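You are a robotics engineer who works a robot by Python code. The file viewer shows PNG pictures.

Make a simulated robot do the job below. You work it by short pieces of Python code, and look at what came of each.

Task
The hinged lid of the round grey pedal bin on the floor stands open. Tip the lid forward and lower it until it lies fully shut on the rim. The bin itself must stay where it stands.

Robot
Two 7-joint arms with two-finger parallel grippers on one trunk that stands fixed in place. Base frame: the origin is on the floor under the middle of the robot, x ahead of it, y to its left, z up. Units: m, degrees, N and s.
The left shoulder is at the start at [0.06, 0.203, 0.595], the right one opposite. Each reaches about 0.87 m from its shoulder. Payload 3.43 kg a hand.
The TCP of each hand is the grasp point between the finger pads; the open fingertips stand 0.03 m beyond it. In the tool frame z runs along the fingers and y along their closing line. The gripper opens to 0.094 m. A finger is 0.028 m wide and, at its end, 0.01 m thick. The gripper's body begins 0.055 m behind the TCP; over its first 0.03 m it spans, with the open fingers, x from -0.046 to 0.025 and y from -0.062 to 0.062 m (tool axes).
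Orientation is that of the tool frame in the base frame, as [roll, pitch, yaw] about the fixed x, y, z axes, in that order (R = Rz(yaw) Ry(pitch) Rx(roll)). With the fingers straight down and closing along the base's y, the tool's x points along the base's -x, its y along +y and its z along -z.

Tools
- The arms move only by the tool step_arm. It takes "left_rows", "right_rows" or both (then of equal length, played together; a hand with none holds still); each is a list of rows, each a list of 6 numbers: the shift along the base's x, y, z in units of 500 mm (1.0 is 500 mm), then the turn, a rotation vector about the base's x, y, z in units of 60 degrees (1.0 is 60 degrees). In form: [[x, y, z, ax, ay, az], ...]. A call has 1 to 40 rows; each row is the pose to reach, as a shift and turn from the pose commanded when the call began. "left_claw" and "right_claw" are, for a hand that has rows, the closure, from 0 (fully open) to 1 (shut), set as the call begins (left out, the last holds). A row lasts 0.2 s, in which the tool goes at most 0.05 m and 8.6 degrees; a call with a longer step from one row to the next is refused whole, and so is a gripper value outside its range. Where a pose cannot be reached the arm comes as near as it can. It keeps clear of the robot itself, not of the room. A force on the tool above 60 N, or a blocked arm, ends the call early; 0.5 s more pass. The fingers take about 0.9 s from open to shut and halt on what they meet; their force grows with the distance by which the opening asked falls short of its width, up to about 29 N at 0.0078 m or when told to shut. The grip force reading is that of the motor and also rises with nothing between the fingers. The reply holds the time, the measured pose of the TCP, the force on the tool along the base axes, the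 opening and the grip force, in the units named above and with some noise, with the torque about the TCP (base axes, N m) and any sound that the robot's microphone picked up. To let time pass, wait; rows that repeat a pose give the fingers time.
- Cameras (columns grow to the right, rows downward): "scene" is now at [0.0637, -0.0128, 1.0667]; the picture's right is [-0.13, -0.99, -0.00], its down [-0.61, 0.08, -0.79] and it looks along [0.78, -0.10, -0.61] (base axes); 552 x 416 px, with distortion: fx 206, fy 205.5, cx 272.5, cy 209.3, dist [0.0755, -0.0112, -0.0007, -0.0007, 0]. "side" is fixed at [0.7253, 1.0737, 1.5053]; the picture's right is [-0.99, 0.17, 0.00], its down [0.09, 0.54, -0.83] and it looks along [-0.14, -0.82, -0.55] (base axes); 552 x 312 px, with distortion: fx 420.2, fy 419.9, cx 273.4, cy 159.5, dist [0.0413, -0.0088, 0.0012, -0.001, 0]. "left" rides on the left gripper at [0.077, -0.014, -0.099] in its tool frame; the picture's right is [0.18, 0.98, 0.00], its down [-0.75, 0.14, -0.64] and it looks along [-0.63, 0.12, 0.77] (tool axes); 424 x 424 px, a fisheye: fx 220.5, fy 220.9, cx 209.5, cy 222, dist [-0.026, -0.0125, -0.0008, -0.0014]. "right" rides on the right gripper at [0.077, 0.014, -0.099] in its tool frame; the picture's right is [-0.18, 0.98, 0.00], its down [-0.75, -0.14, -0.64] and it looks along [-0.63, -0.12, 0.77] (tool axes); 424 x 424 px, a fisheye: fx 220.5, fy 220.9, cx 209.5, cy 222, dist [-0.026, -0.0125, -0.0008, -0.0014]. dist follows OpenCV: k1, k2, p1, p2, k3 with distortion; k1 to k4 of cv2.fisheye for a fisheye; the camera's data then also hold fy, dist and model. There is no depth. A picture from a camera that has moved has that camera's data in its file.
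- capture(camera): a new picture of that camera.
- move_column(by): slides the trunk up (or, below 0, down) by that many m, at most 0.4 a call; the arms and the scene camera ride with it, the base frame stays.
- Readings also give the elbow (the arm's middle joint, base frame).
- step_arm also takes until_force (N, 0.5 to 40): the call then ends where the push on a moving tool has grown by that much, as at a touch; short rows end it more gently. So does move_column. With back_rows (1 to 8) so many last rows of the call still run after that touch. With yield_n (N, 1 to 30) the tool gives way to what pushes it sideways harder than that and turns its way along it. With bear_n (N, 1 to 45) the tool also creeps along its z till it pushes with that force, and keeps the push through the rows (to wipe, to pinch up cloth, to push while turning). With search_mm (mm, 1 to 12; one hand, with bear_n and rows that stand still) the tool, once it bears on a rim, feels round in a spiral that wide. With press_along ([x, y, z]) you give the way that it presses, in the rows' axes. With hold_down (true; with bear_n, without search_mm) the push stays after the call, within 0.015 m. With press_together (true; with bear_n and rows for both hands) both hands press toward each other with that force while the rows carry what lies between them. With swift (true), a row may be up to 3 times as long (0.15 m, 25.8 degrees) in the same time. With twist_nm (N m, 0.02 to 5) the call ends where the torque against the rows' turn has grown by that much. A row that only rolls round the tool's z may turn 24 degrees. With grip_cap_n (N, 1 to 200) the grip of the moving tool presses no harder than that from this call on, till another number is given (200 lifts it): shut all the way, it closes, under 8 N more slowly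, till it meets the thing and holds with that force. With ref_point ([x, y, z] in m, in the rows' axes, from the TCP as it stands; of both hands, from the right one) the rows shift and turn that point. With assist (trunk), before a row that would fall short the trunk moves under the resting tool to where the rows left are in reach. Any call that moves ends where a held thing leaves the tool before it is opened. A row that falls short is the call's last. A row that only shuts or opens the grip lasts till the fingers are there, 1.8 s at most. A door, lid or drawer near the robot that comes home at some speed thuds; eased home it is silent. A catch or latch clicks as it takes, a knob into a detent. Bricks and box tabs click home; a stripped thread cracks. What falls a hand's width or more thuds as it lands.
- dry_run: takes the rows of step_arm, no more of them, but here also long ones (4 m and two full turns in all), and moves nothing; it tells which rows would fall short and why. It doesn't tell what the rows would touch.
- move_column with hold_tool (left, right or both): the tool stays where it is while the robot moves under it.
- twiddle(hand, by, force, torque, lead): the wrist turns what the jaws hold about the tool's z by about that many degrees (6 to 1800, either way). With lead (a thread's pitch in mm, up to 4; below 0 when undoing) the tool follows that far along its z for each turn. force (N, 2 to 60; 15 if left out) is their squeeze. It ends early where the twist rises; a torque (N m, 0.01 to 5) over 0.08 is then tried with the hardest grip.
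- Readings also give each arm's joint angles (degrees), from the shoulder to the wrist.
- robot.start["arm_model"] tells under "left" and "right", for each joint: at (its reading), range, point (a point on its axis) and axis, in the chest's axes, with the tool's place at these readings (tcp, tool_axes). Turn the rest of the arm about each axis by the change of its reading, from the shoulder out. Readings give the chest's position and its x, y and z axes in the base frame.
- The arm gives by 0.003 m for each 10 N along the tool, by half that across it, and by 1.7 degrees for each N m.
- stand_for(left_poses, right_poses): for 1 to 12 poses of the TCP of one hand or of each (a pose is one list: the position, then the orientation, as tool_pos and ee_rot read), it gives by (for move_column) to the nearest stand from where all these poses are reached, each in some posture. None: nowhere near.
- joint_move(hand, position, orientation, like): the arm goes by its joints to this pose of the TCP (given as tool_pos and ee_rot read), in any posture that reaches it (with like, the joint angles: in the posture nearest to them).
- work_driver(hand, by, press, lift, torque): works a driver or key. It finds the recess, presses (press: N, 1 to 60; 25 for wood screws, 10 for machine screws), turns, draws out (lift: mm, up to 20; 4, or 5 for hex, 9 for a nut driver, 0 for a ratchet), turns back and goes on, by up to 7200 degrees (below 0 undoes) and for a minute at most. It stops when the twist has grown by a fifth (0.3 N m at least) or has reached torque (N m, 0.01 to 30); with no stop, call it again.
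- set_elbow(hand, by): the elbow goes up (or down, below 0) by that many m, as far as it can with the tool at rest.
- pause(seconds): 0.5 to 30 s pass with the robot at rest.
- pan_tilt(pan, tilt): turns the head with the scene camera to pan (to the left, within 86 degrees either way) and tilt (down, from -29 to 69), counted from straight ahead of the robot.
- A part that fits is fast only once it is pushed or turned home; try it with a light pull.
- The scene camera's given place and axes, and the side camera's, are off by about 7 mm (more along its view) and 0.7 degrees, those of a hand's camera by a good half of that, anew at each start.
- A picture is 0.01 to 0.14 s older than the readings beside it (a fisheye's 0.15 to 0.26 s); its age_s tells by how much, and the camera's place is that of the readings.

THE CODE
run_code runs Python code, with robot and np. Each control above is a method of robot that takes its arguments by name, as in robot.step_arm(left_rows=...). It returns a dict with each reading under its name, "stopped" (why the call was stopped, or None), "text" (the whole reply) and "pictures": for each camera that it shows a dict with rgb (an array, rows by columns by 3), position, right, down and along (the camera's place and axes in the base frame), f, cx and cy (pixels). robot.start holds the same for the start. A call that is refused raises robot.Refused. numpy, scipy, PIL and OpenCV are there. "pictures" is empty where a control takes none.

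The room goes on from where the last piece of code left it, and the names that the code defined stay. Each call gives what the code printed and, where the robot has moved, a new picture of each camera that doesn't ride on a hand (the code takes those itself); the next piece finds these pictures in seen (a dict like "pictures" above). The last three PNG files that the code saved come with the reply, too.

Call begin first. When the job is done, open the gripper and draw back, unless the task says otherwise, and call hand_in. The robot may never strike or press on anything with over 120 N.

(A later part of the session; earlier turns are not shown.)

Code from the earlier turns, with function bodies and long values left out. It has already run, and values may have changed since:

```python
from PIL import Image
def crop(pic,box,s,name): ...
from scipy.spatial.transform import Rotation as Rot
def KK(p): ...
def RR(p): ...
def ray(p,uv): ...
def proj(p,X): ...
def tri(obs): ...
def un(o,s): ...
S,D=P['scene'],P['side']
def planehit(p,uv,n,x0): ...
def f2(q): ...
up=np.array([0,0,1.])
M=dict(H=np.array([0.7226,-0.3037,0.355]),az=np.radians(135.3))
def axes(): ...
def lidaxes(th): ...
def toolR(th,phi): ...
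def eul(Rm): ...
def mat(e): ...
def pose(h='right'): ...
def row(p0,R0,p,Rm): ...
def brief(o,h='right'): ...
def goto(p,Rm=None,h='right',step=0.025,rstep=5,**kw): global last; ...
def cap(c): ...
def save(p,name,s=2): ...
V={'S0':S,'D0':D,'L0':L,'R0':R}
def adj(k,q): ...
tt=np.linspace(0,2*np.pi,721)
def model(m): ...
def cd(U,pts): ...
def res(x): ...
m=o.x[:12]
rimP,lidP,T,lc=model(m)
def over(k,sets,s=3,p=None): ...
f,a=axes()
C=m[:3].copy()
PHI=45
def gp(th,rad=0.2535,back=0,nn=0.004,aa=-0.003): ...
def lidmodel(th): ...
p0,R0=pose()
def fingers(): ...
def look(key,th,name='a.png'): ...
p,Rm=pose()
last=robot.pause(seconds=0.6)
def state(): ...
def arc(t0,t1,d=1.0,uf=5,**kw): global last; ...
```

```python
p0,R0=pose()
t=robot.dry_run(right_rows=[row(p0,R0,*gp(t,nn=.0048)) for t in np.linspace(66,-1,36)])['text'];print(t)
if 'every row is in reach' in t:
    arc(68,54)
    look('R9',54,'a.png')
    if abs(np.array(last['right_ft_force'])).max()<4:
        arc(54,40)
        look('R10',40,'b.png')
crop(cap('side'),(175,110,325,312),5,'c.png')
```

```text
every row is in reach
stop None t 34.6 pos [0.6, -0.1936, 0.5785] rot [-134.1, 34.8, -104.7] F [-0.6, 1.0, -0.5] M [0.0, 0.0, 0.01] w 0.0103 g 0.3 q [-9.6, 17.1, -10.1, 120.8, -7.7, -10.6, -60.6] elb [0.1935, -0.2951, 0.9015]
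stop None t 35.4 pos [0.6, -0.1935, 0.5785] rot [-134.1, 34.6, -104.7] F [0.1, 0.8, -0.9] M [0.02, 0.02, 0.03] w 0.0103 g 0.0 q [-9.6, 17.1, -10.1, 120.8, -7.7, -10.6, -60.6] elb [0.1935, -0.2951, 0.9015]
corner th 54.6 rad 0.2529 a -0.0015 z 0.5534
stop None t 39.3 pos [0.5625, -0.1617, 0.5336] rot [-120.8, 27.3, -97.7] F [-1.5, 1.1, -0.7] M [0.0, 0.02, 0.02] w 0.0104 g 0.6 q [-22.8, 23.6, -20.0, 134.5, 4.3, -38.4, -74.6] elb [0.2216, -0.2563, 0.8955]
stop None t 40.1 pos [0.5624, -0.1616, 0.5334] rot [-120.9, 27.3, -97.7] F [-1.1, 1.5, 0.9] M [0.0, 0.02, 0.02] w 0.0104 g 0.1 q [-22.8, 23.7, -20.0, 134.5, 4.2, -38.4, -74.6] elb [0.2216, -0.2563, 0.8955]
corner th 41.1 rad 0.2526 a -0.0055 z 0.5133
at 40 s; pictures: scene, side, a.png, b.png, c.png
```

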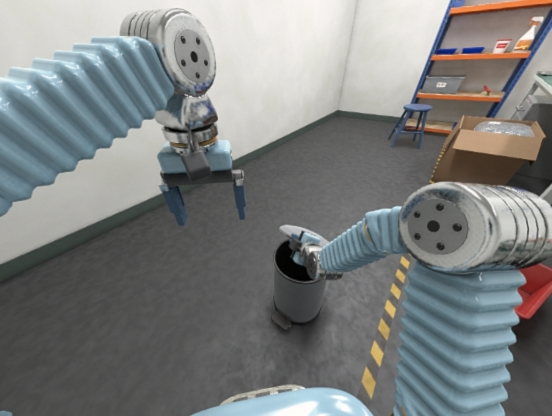

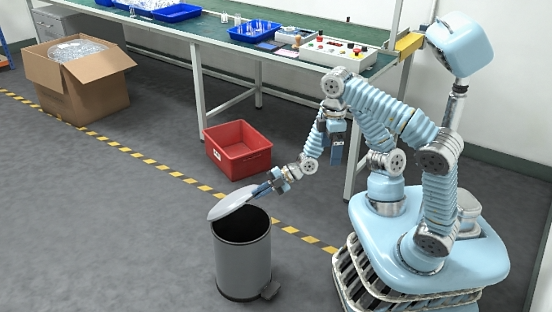

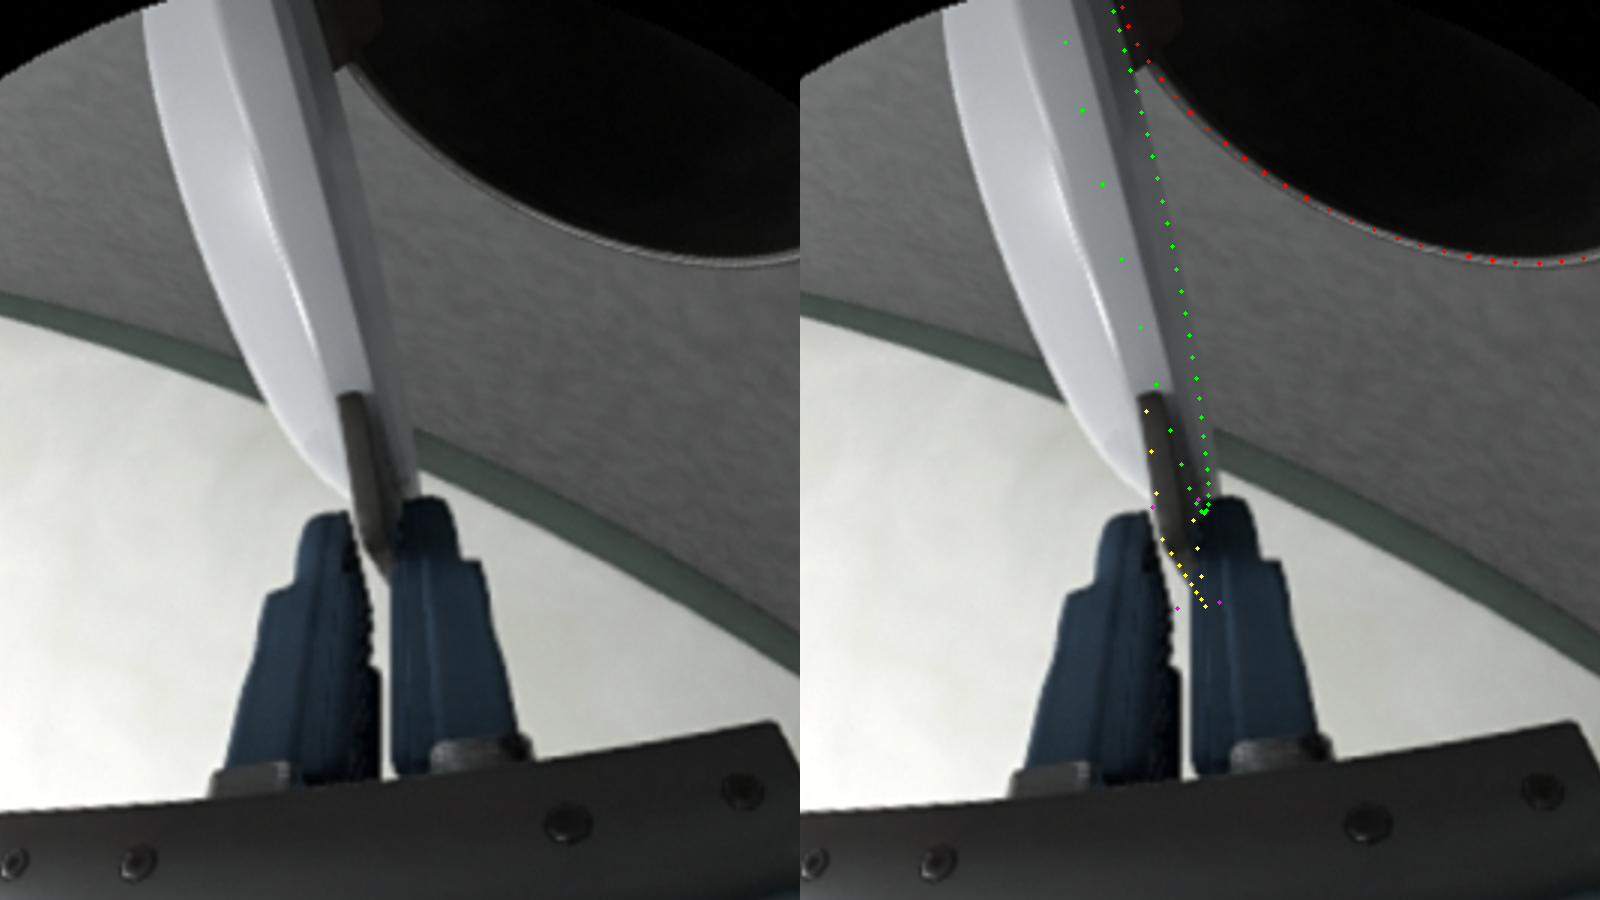

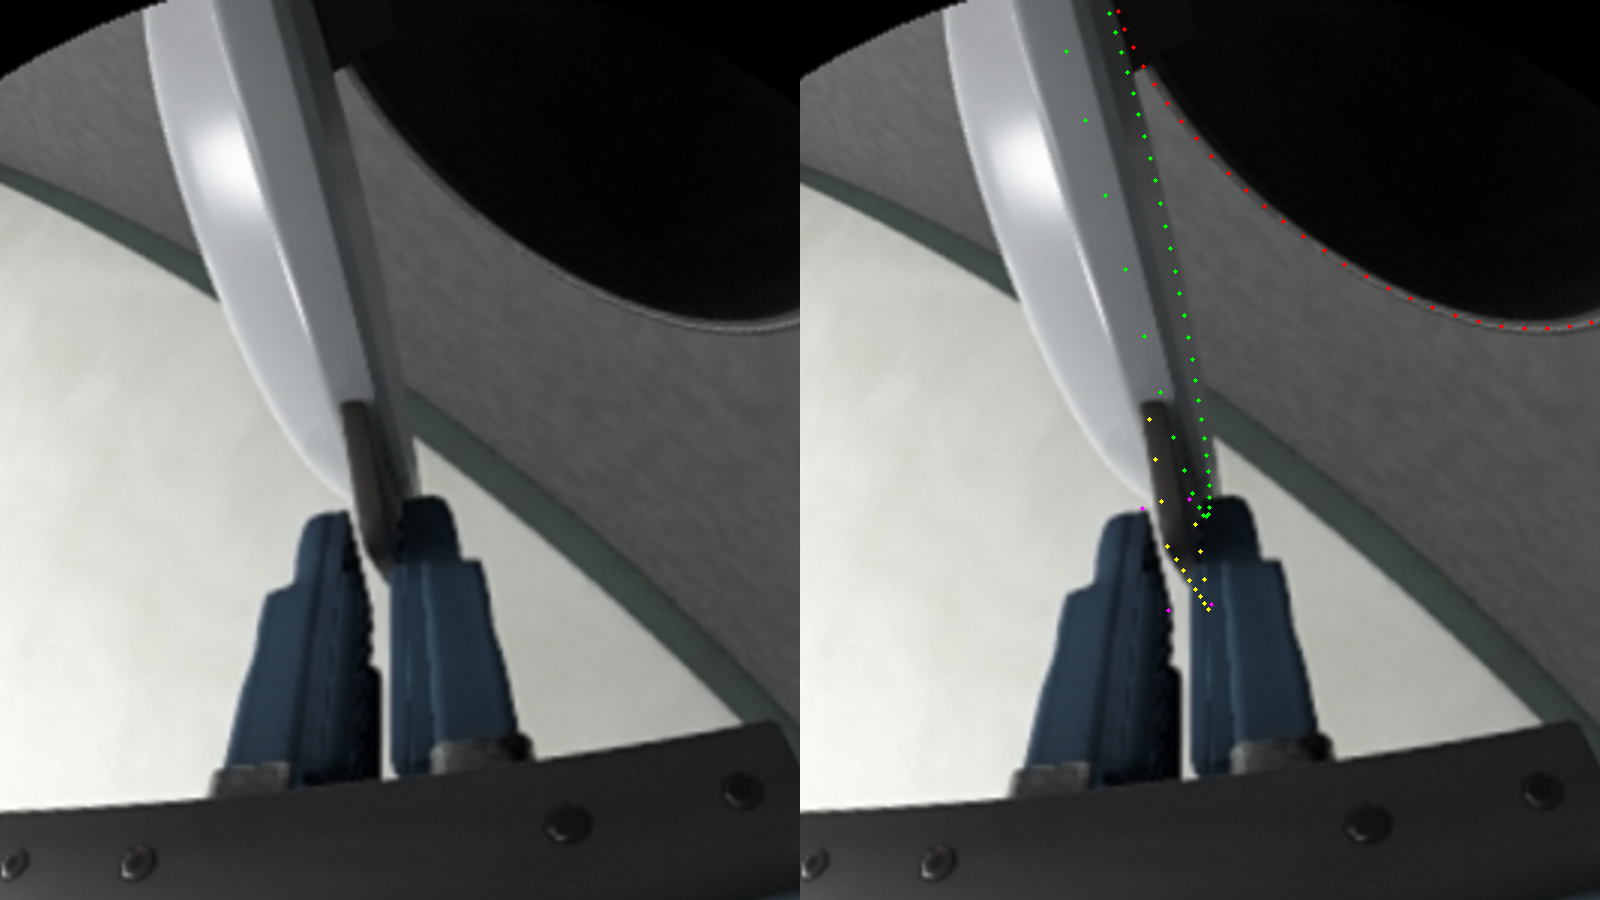

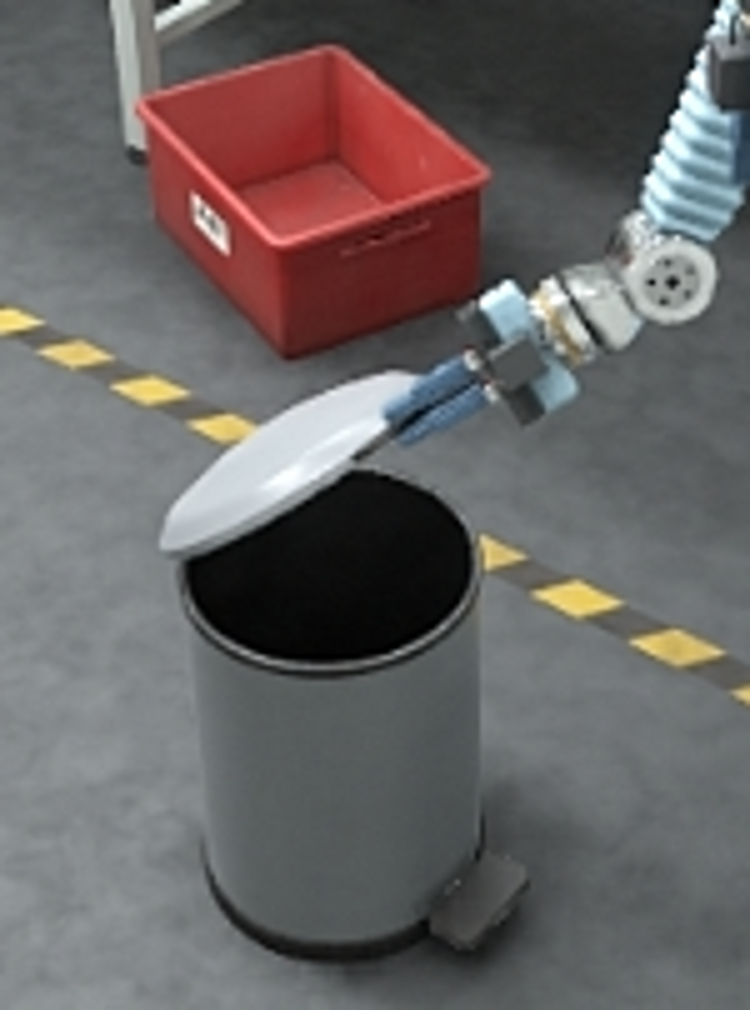

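```python
arc(40,23,rad=0.2545)
look('R11',23,'a.png')
if last['stopped'] is None and abs(np.array(last['right_ft_force'])).max()<4:
    arc(23,7,rad=0.255)
    look('R12',7,'b.png')
crop(cap('side'),(195,160,365,312),6,'c.png')
```

```text
stop None t 43.9 pos [0.5322, -0.1249, 0.4635] rot [-106.5, 16.1, -92.7] F [0.6, 1.2, -2.2] M [0.0, 0.04, -0.04] w 0.0104 g 1.0 q [-27.5, 45.6, -19.9, 140.6, 12.4, -75.5, -78.8] elb [0.3036, -0.1683, 0.8364]
stop None t 44.7 pos [0.5323, -0.125, 0.4635] rot [-106.4, 16.1, -92.7] F [-0.3, 0.4, -0.7] M [0.0, 0.04, 0.02] w 0.0104 g 0.2 q [-27.5, 45.6, -19.9, 140.6, 12.4, -75.4, -78.8] elb [0.3036, -0.1683, 0.8364]
corner th 24.1 rad 0.2549 a -0.0012 z 0.4515
stop None t 48.4 pos [0.5163, -0.1111, 0.3877] rot [-94.9, 4.8, -90.4] F [0.1, -1.1, -0.7] M [0.0, 0.06, 0.01] w 0.0104 g 0.2 q [-27.4, 70.5, -19.4, 134.0, 20.0, -101.0, -80.1] elb [0.3617, -0.098, 0.7206]
stop None t 49.2 pos [0.5163, -0.1111, 0.3876] rot [-95.0, 4.8, -90.4] F [-0.5, 0.3, -1.7] M [0.0, 0.02, 0.02] w 0.0104 g 0.9 q [-27.4, 70.5, -19.4, 134.0, 19.9, -100.9, -80.1] elb [0.3617, -0.098, 0.7206]
corner th 8.2 rad 0.2542 a -0.0027 z 0.3838
at 49 s; pictures: scene, side, a.png, b.png, c.png
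```

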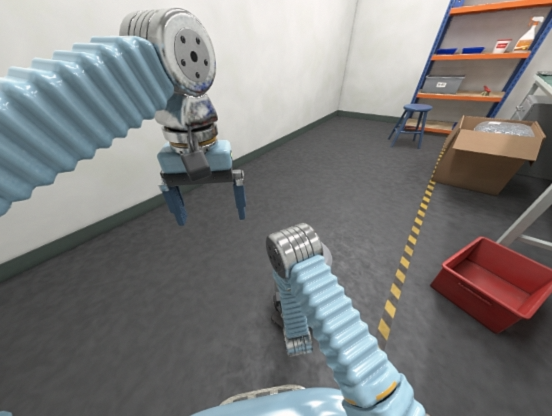

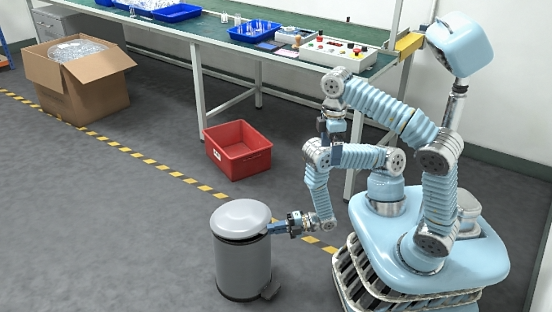

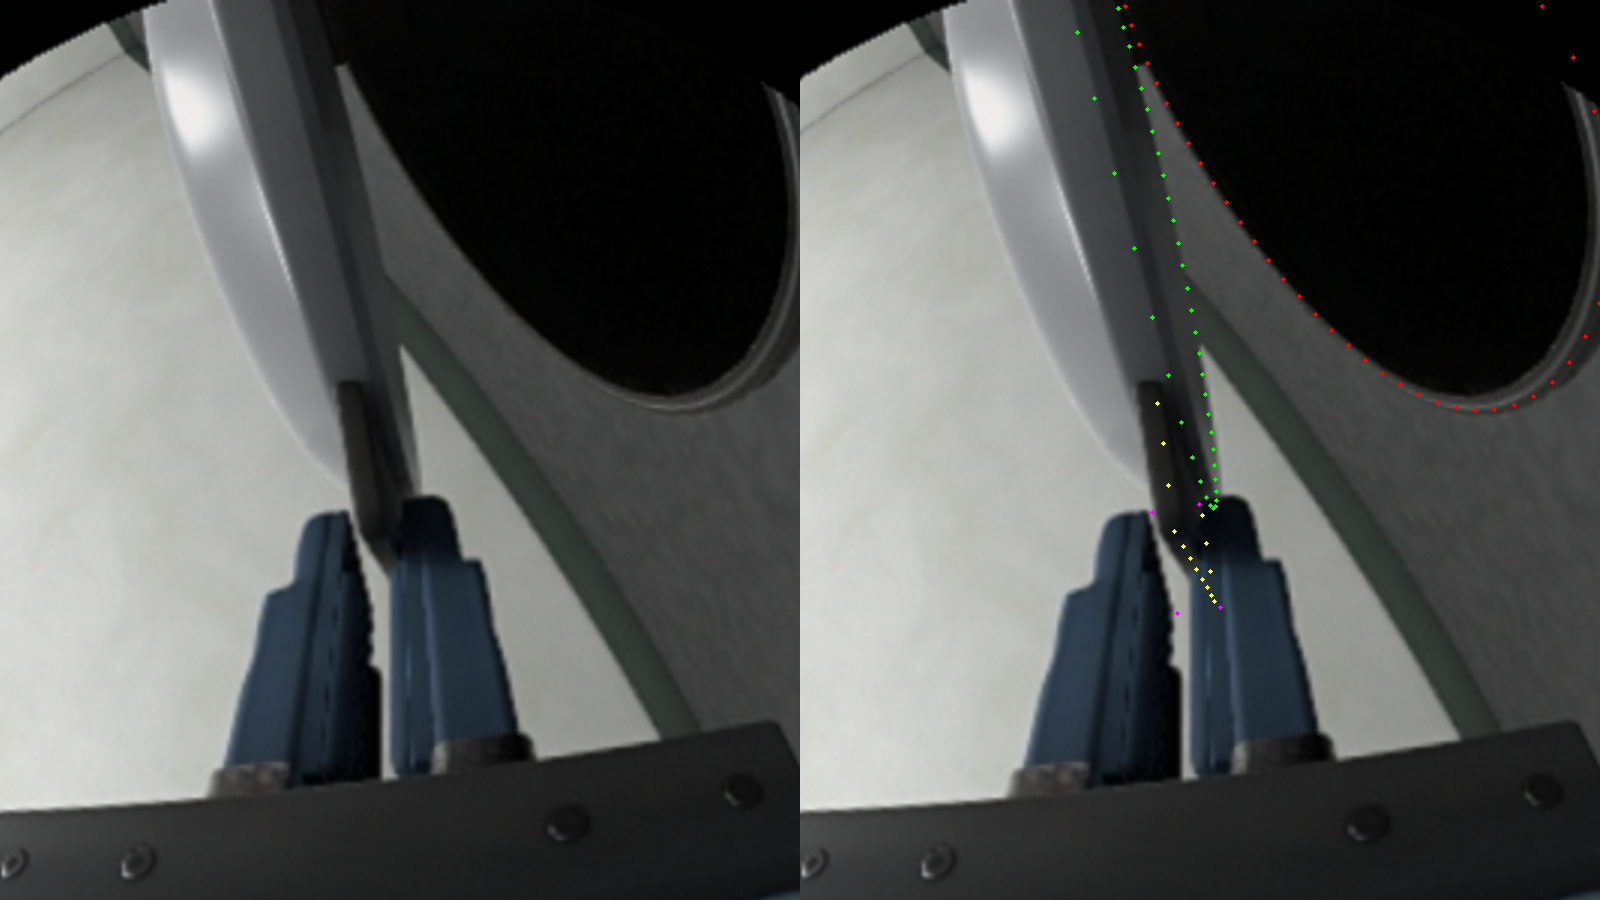

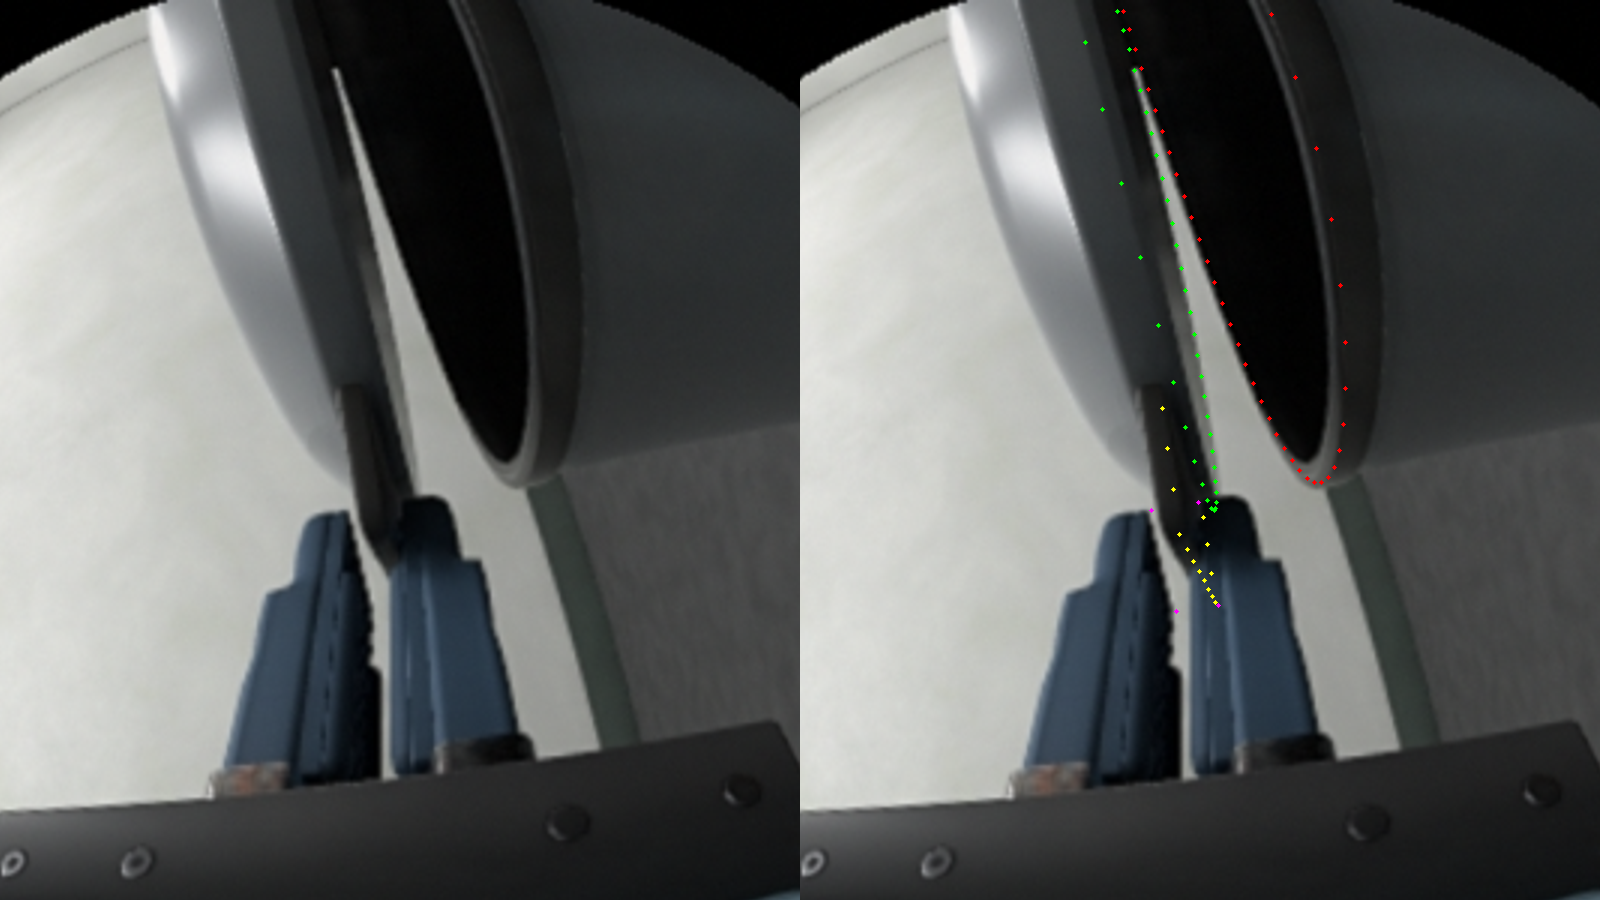

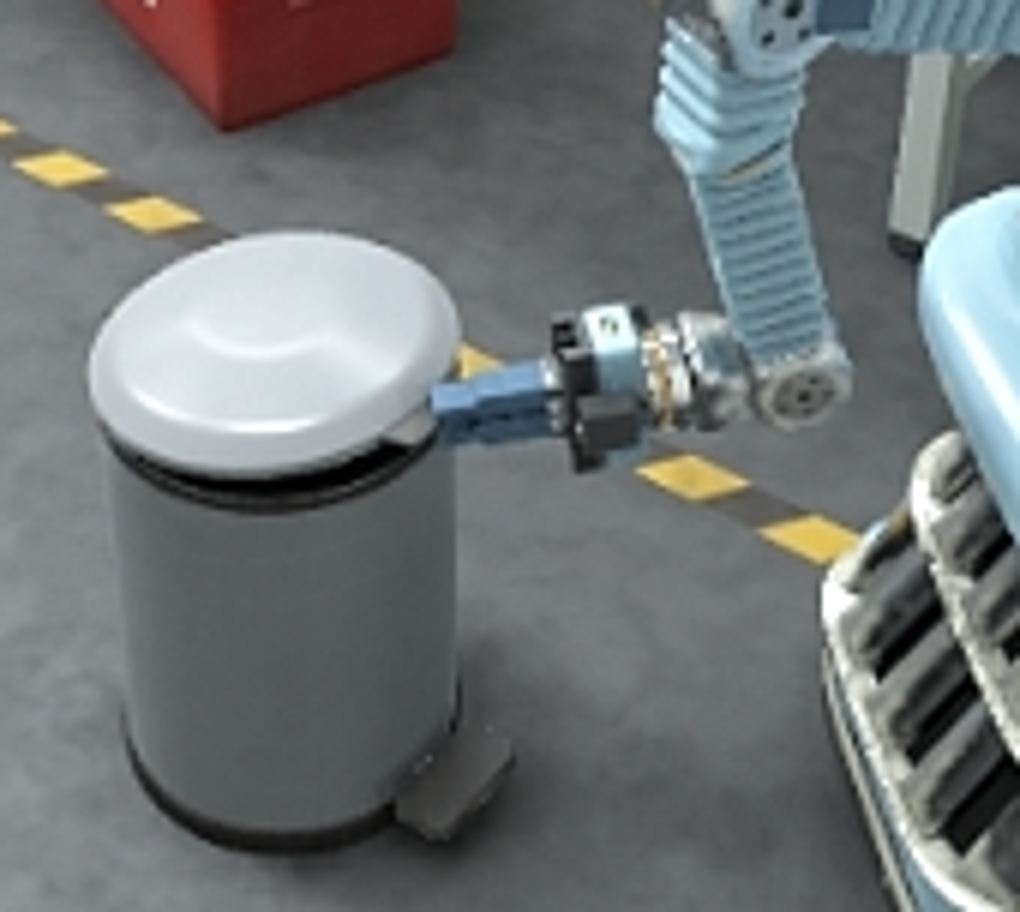

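```python
arc(7,2,d=0.5,uf=4,rad=0.256)
look('R13',2,'a.png')
if last['stopped'] is None and abs(np.array(last['right_ft_force'])).max()<4:
    arc(2,-0.2,d=0.2,uf=3.5,rad=0.256)
    look('R14',0,'b.png')
crop(cap('side'),(195,160,365,312),6,'c.png')
```

```text
stop None t 51.6 pos [0.5114, -0.1092, 0.3612] rot [-91.3, 1.4, -90.4] F [0.4, 0.4, -1.1] M [-0.02, 0.0, 0.01] w 0.0104 g 0.4 q [-26.9, 78.1, -19.4, 129.6, 22.6, -106.7, -81.0] elb [0.3733, -0.0787, 0.6805]
stop None t 52.4 pos [0.5113, -0.1091, 0.361] rot [-91.4, 1.4, -90.4] F [0.1, 1.0, -1.3] M [-0.03, 0.02, -0.01] w 0.0104 g 0.2 q [-26.9, 78.1, -19.4, 129.6, 22.6, -106.7, -81.0] elb [0.3733, -0.0787, 0.6805]
corner th 2.8 rad 0.2566 a -0.0049 z 0.3599
stop None t 54.9 pos [0.5134, -0.1071, 0.3528] rot [-89.8, -0.1, -89.6] F [0.2, -0.4, 0.5] M [0.01, 0.02, 0.03] w 0.0096 g 0.0 q [-26.7, 80.9, -20.0, 127.4, 22.9, -108.3, -81.5] elb [0.3722, -0.0752, 0.6624]
  >> heard: thud
stop None t 55.7 pos [0.5135, -0.1071, 0.3529] rot [-89.8, -0.1, -89.6] F [0.0, -0.4, 0.3] M [0.0, 0.0, -0.01] w 0.0096 g 0.1 q [-26.7, 80.8, -20.0, 127.4, 22.9, -108.3, -81.4] elb [0.3722, -0.0752, 0.6624]
corner th 1.3 rad 0.2564 a -0.0015 z 0.3530
at 56 s; pictures: scene, side, a.png, b.png, c.png
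```

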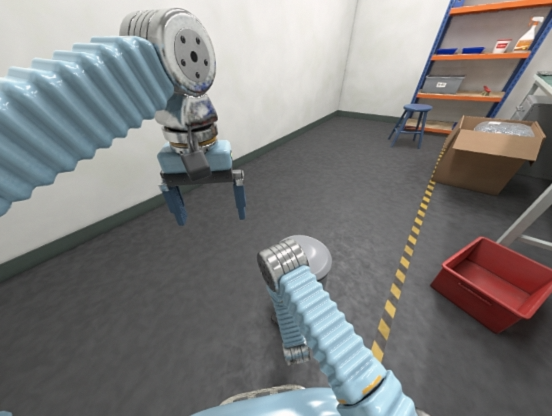

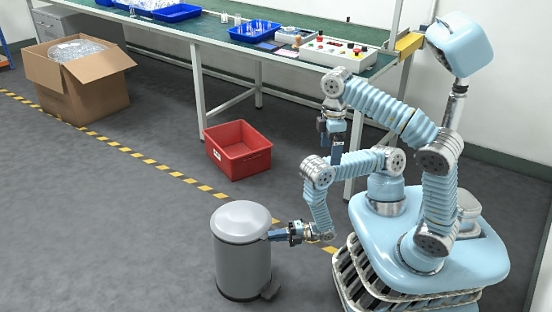

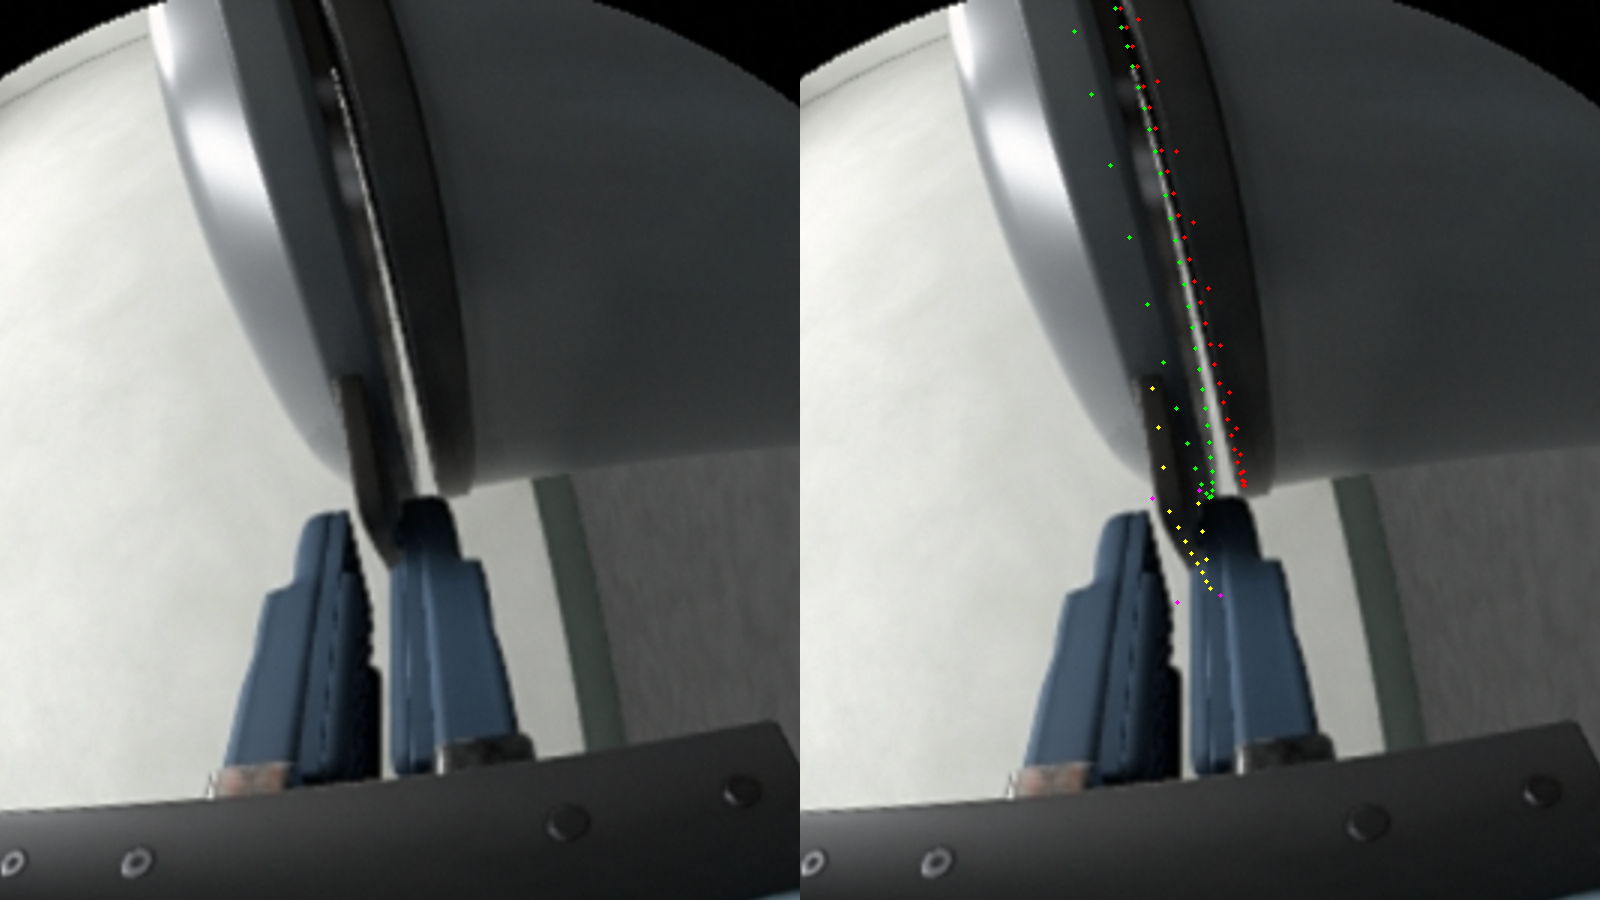

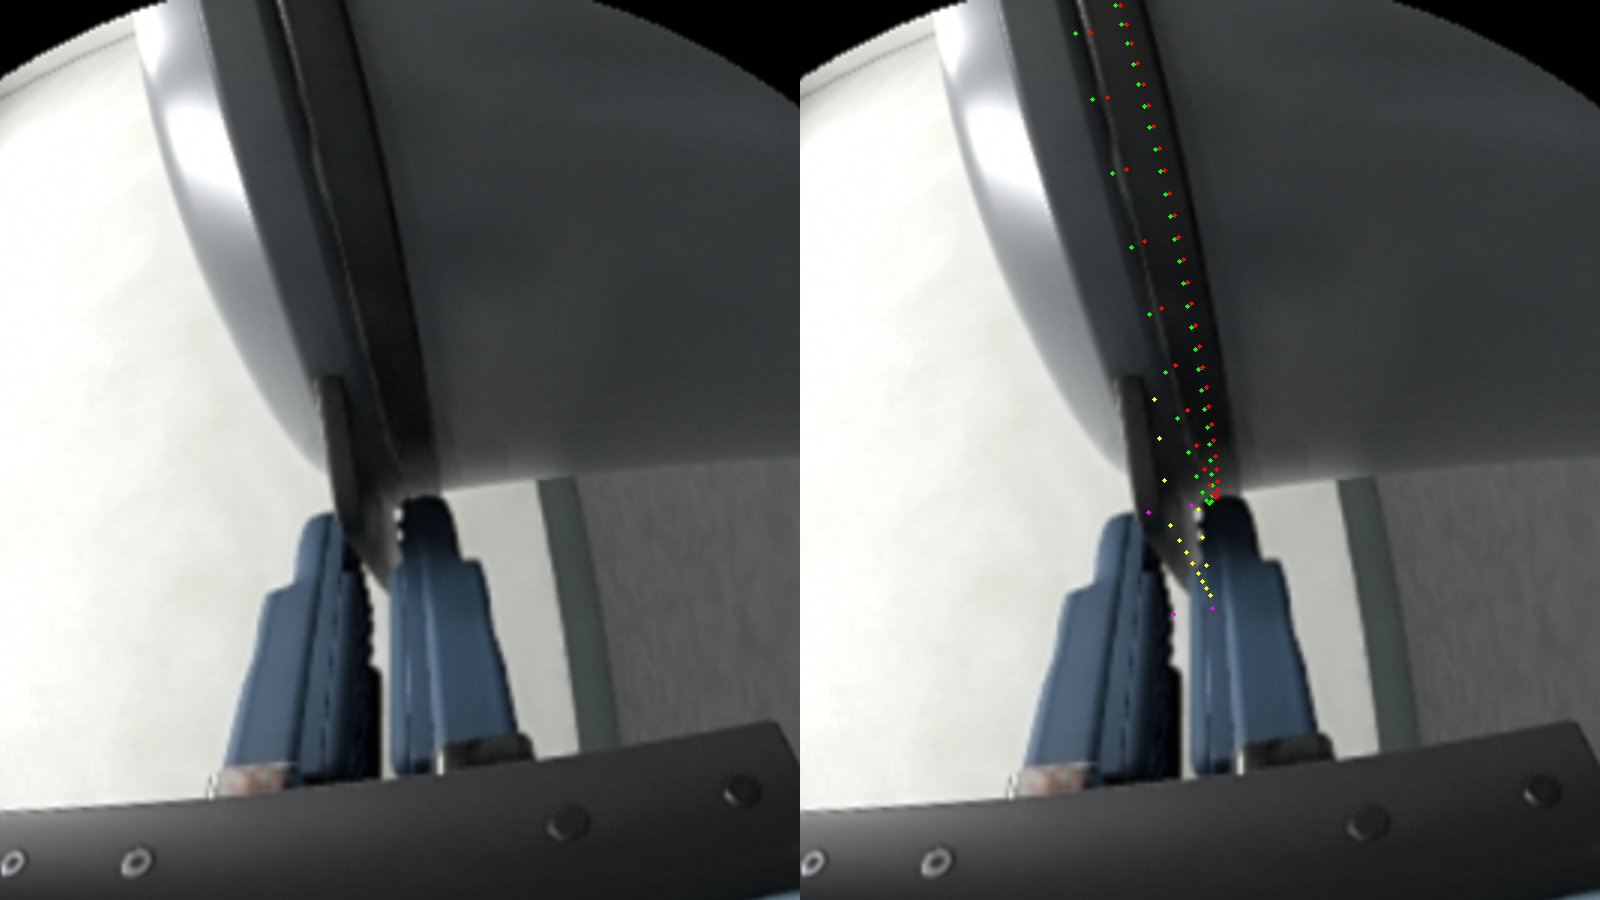

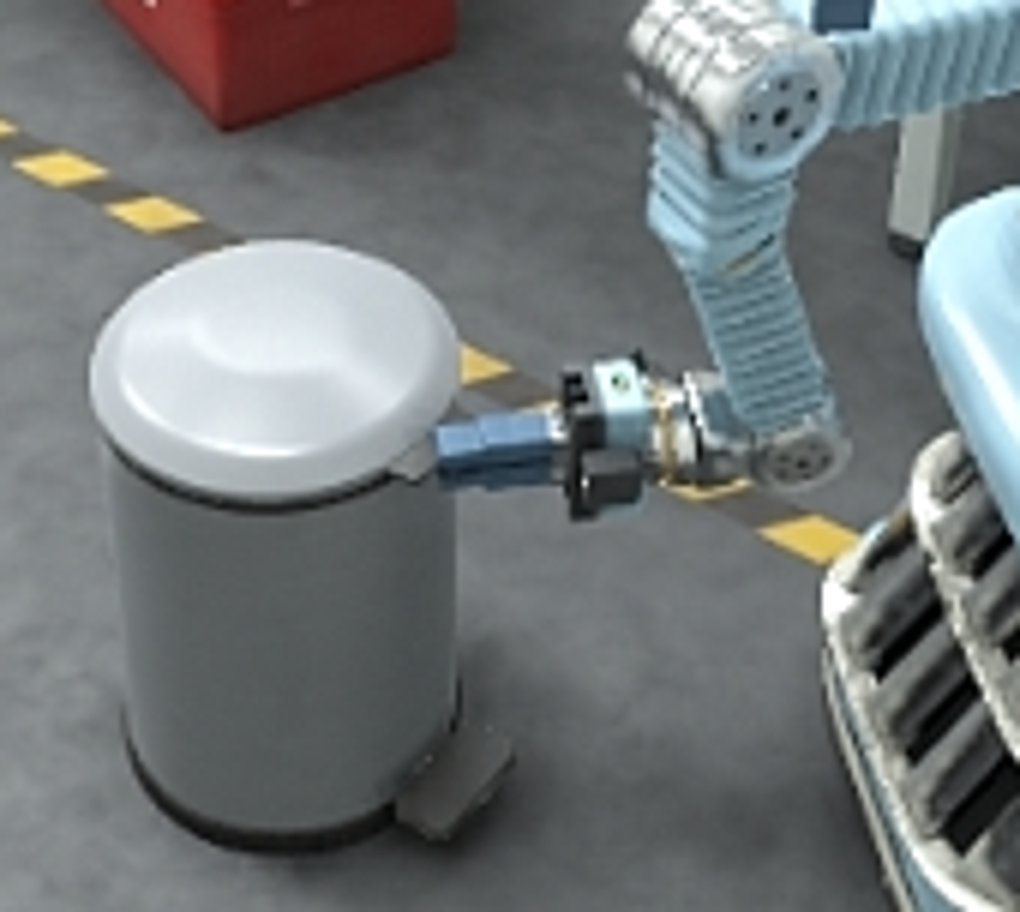

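```python
last=robot.step_arm(right_rows=[[0]*6]*4,right_claw=1-0.03/0.094);brief(last)
p0,R0=pose();f,a=axes()
p1=p0+f*0.035
p2=p1+np.array([0,0,0.10]);R2=Rot.from_rotvec([0,np.radians(20),0]).as_matrix()@R0
t=robot.dry_run(right_rows=[row(p0,R0,p0+f*0.017,R0),row(p0,R0,p1,R0),row(p0,R0,p2,R2)])['text'];print(t)
if 'every row is in reach' in t:
    goto(p1,R0,step=0.005,until_force=4)
    last=robot.pause(seconds=0.6);state()
    look('R15',0,'a.png')
crop(cap('side'),(195,160,365,312),6,'c.png')
```

```text
stop None t 56.9 pos [0.5139, -0.107, 0.3524] rot [-89.9, -0.2, -89.7] F [0.2, -0.3, -1.3] M [0.01, 0.0, 0.01] w 0.0297 g 0.0 q [-26.7, 80.9, -20.0, 127.3, 22.9, -108.1, -81.5] elb [0.3733, -0.0765, 0.6631]
every row is in reach
stop None t 58.8 pos [0.4885, -0.0819, 0.352] rot [-89.9, -0.2, -89.8] F [0.0, 1.3, 0.8] M [0.0, -0.01, 0.05] w 0.0297 g 0.0 q [-34.1, 83.7, -19.3, 129.3, 31.5, -108.5, -77.1] elb [0.35, -0.0323, 0.6627]
corner th 0.9 rad 0.2919 a -0.0015 z 0.3520
at 59 s; pictures: scene, side, a.png, c.png
```

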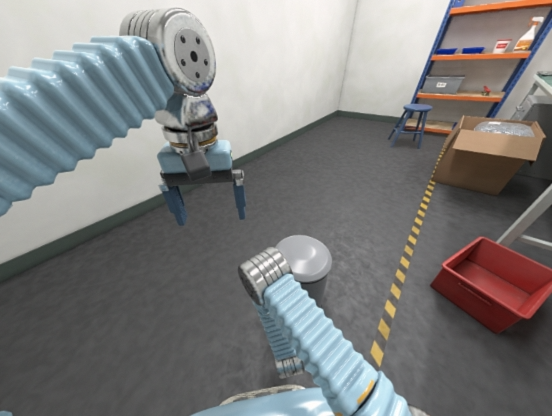

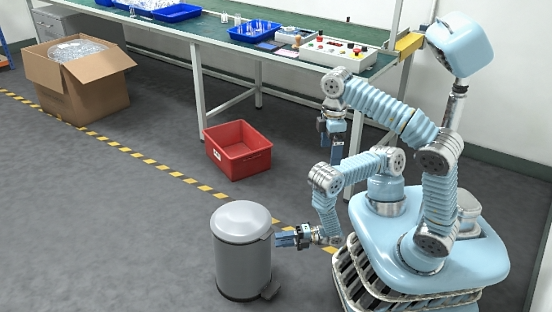

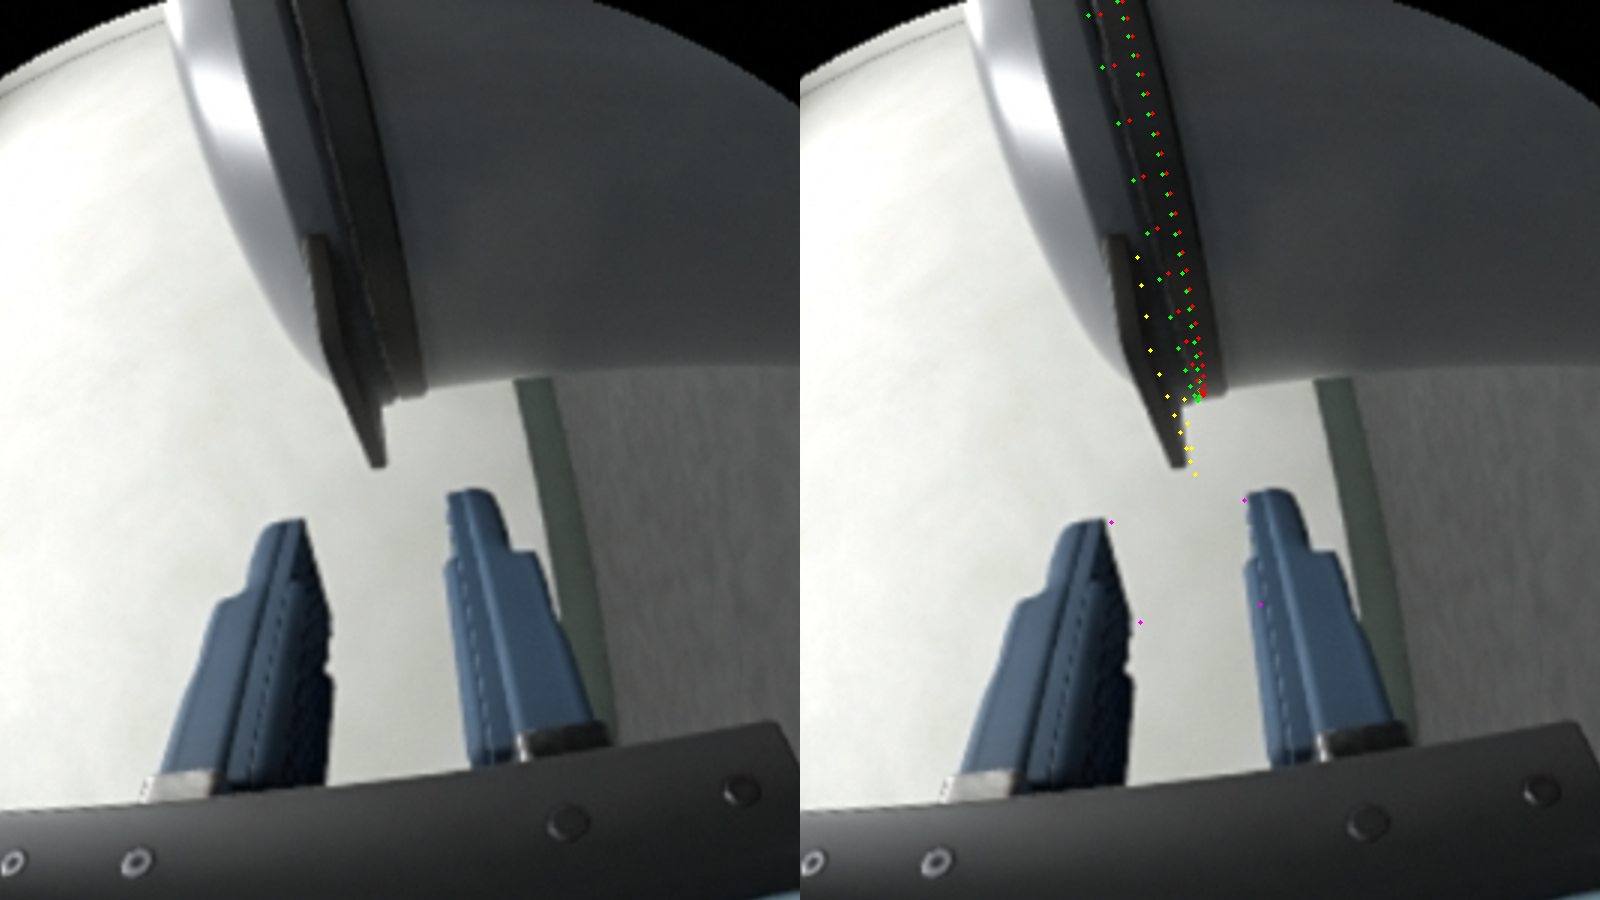

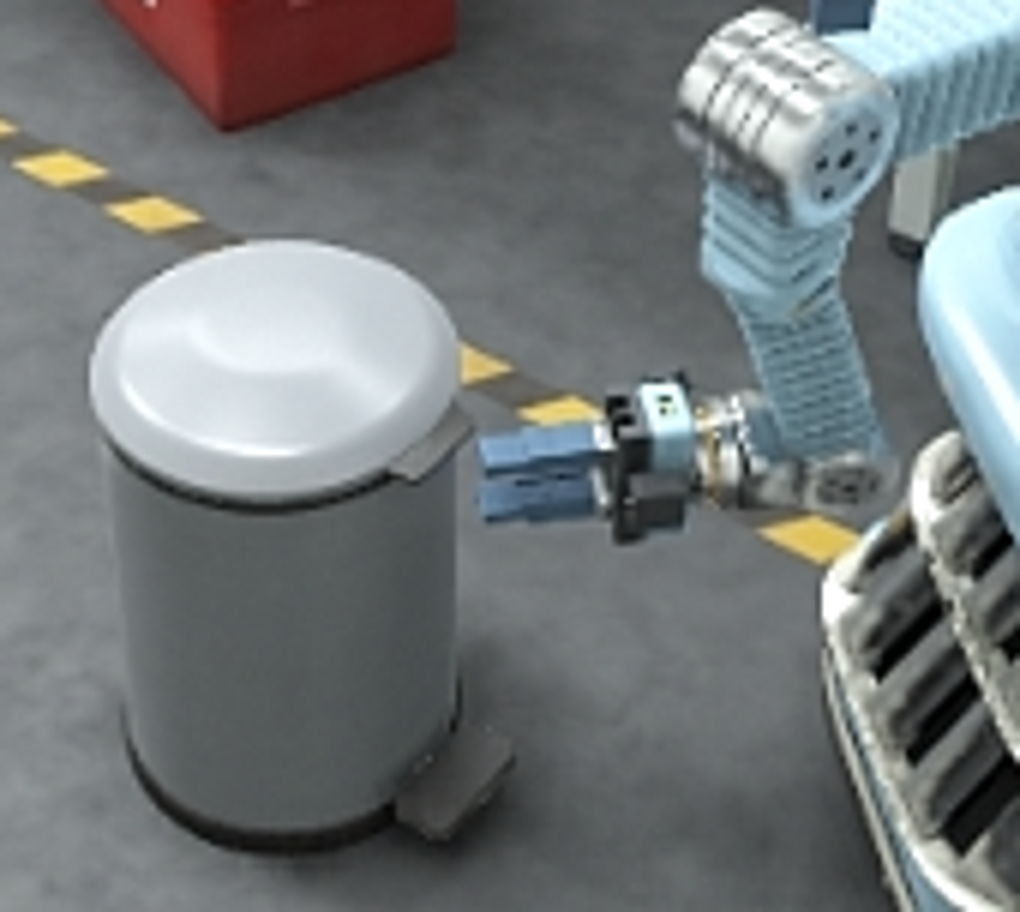

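```python
goto(p2,R2,step=0.015)
p0,R0=pose()
R3=toolR(90,20); p3=np.array([0.50,-0.28,0.66])
pm=np.array([0.50,-0.15,0.56]);Rm=Rot.from_rotvec([0,np.radians(30),0]).as_matrix()@R0
t=robot.dry_run(right_rows=[row(p0,R0,pm,Rm),row(p0,R0,p3,R3)])['text'];print(t)
if 'every row is in reach' in t:
    goto(pm,Rm); goto(p3,R3,right_claw=0)
last=robot.pause(seconds=2);brief(last)
s1=cap('side');c1=cap('scene')
def cr(p,box,s): 
    im=Image.fromarray(p['rgb']).crop(box);return np.array(im.resize((im.width*s,im.height*s),Image.BICUBIC))
Image.fromarray(np.hstack([cr(D,(185,145,300,312),6),cr(s1,(185,145,300,312),6)])).save('a.png')
Image.fromarray(np.hstack([cr(S,(255,185,360,340),6),cr(c1,(255,185,360,340),6)])).save('b.png')
V['R16']=cap('right');Image.fromarray(over('R16',[(rimP[::12],(255,0,0)),(lidmodel(0)[1],(255,255,0))],s=2)).save('c.png')
```

```text
stop None t 61.2 pos [0.4898, -0.0835, 0.4531] rot [-109.9, 0.0, -89.8] F [-0.1, 0.2, 0.3] M [0.0, 0.03, 0.02] w 0.0297 g 0.0 q [-46.2, 50.3, -25.7, 144.4, 26.2, -71.3, -87.2] elb [0.2704, -0.0832, 0.8419]
every row is in reach
stop None t 63.0 pos [0.4995, -0.1497, 0.5587] rot [-139.6, 0.2, -90.0] F [0.2, 0.3, 0.5] M [0.0, -0.01, 0.01] w 0.0297 g 0.1 q [-79.5, 29.0, -74.2, 132.5, 57.2, 2.3, -136.8] elb [0.1248, -0.1476, 0.9299]
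stop None t 65.9 pos [0.5016, -0.2809, 0.6603] rot [179.7, 19.7, -135.2] F [-1.0, -0.3, -1.0] M [0.03, 0.03, -0.03] w 0.0936 g 0.0 q [-59.4, 39.9, -98.3, 98.6, 44.7, 74.8, -90.5] elb [0.2008, -0.1362, 0.8998]
stop None t 67.9 pos [0.5017, -0.2805, 0.6602] rot [179.8, 19.7, -135.1] F [0.4, 0.4, -0.1] M [0.0, -0.02, 0.0] w 0.0936 g 0.1 q [-59.5, 39.9, -98.3, 98.6, 44.7, 74.7, -90.6] elb [0.2008, -0.1362, 0.8998]
at 68 s; pictures: scene, side, a.png, b.png, c.png
```

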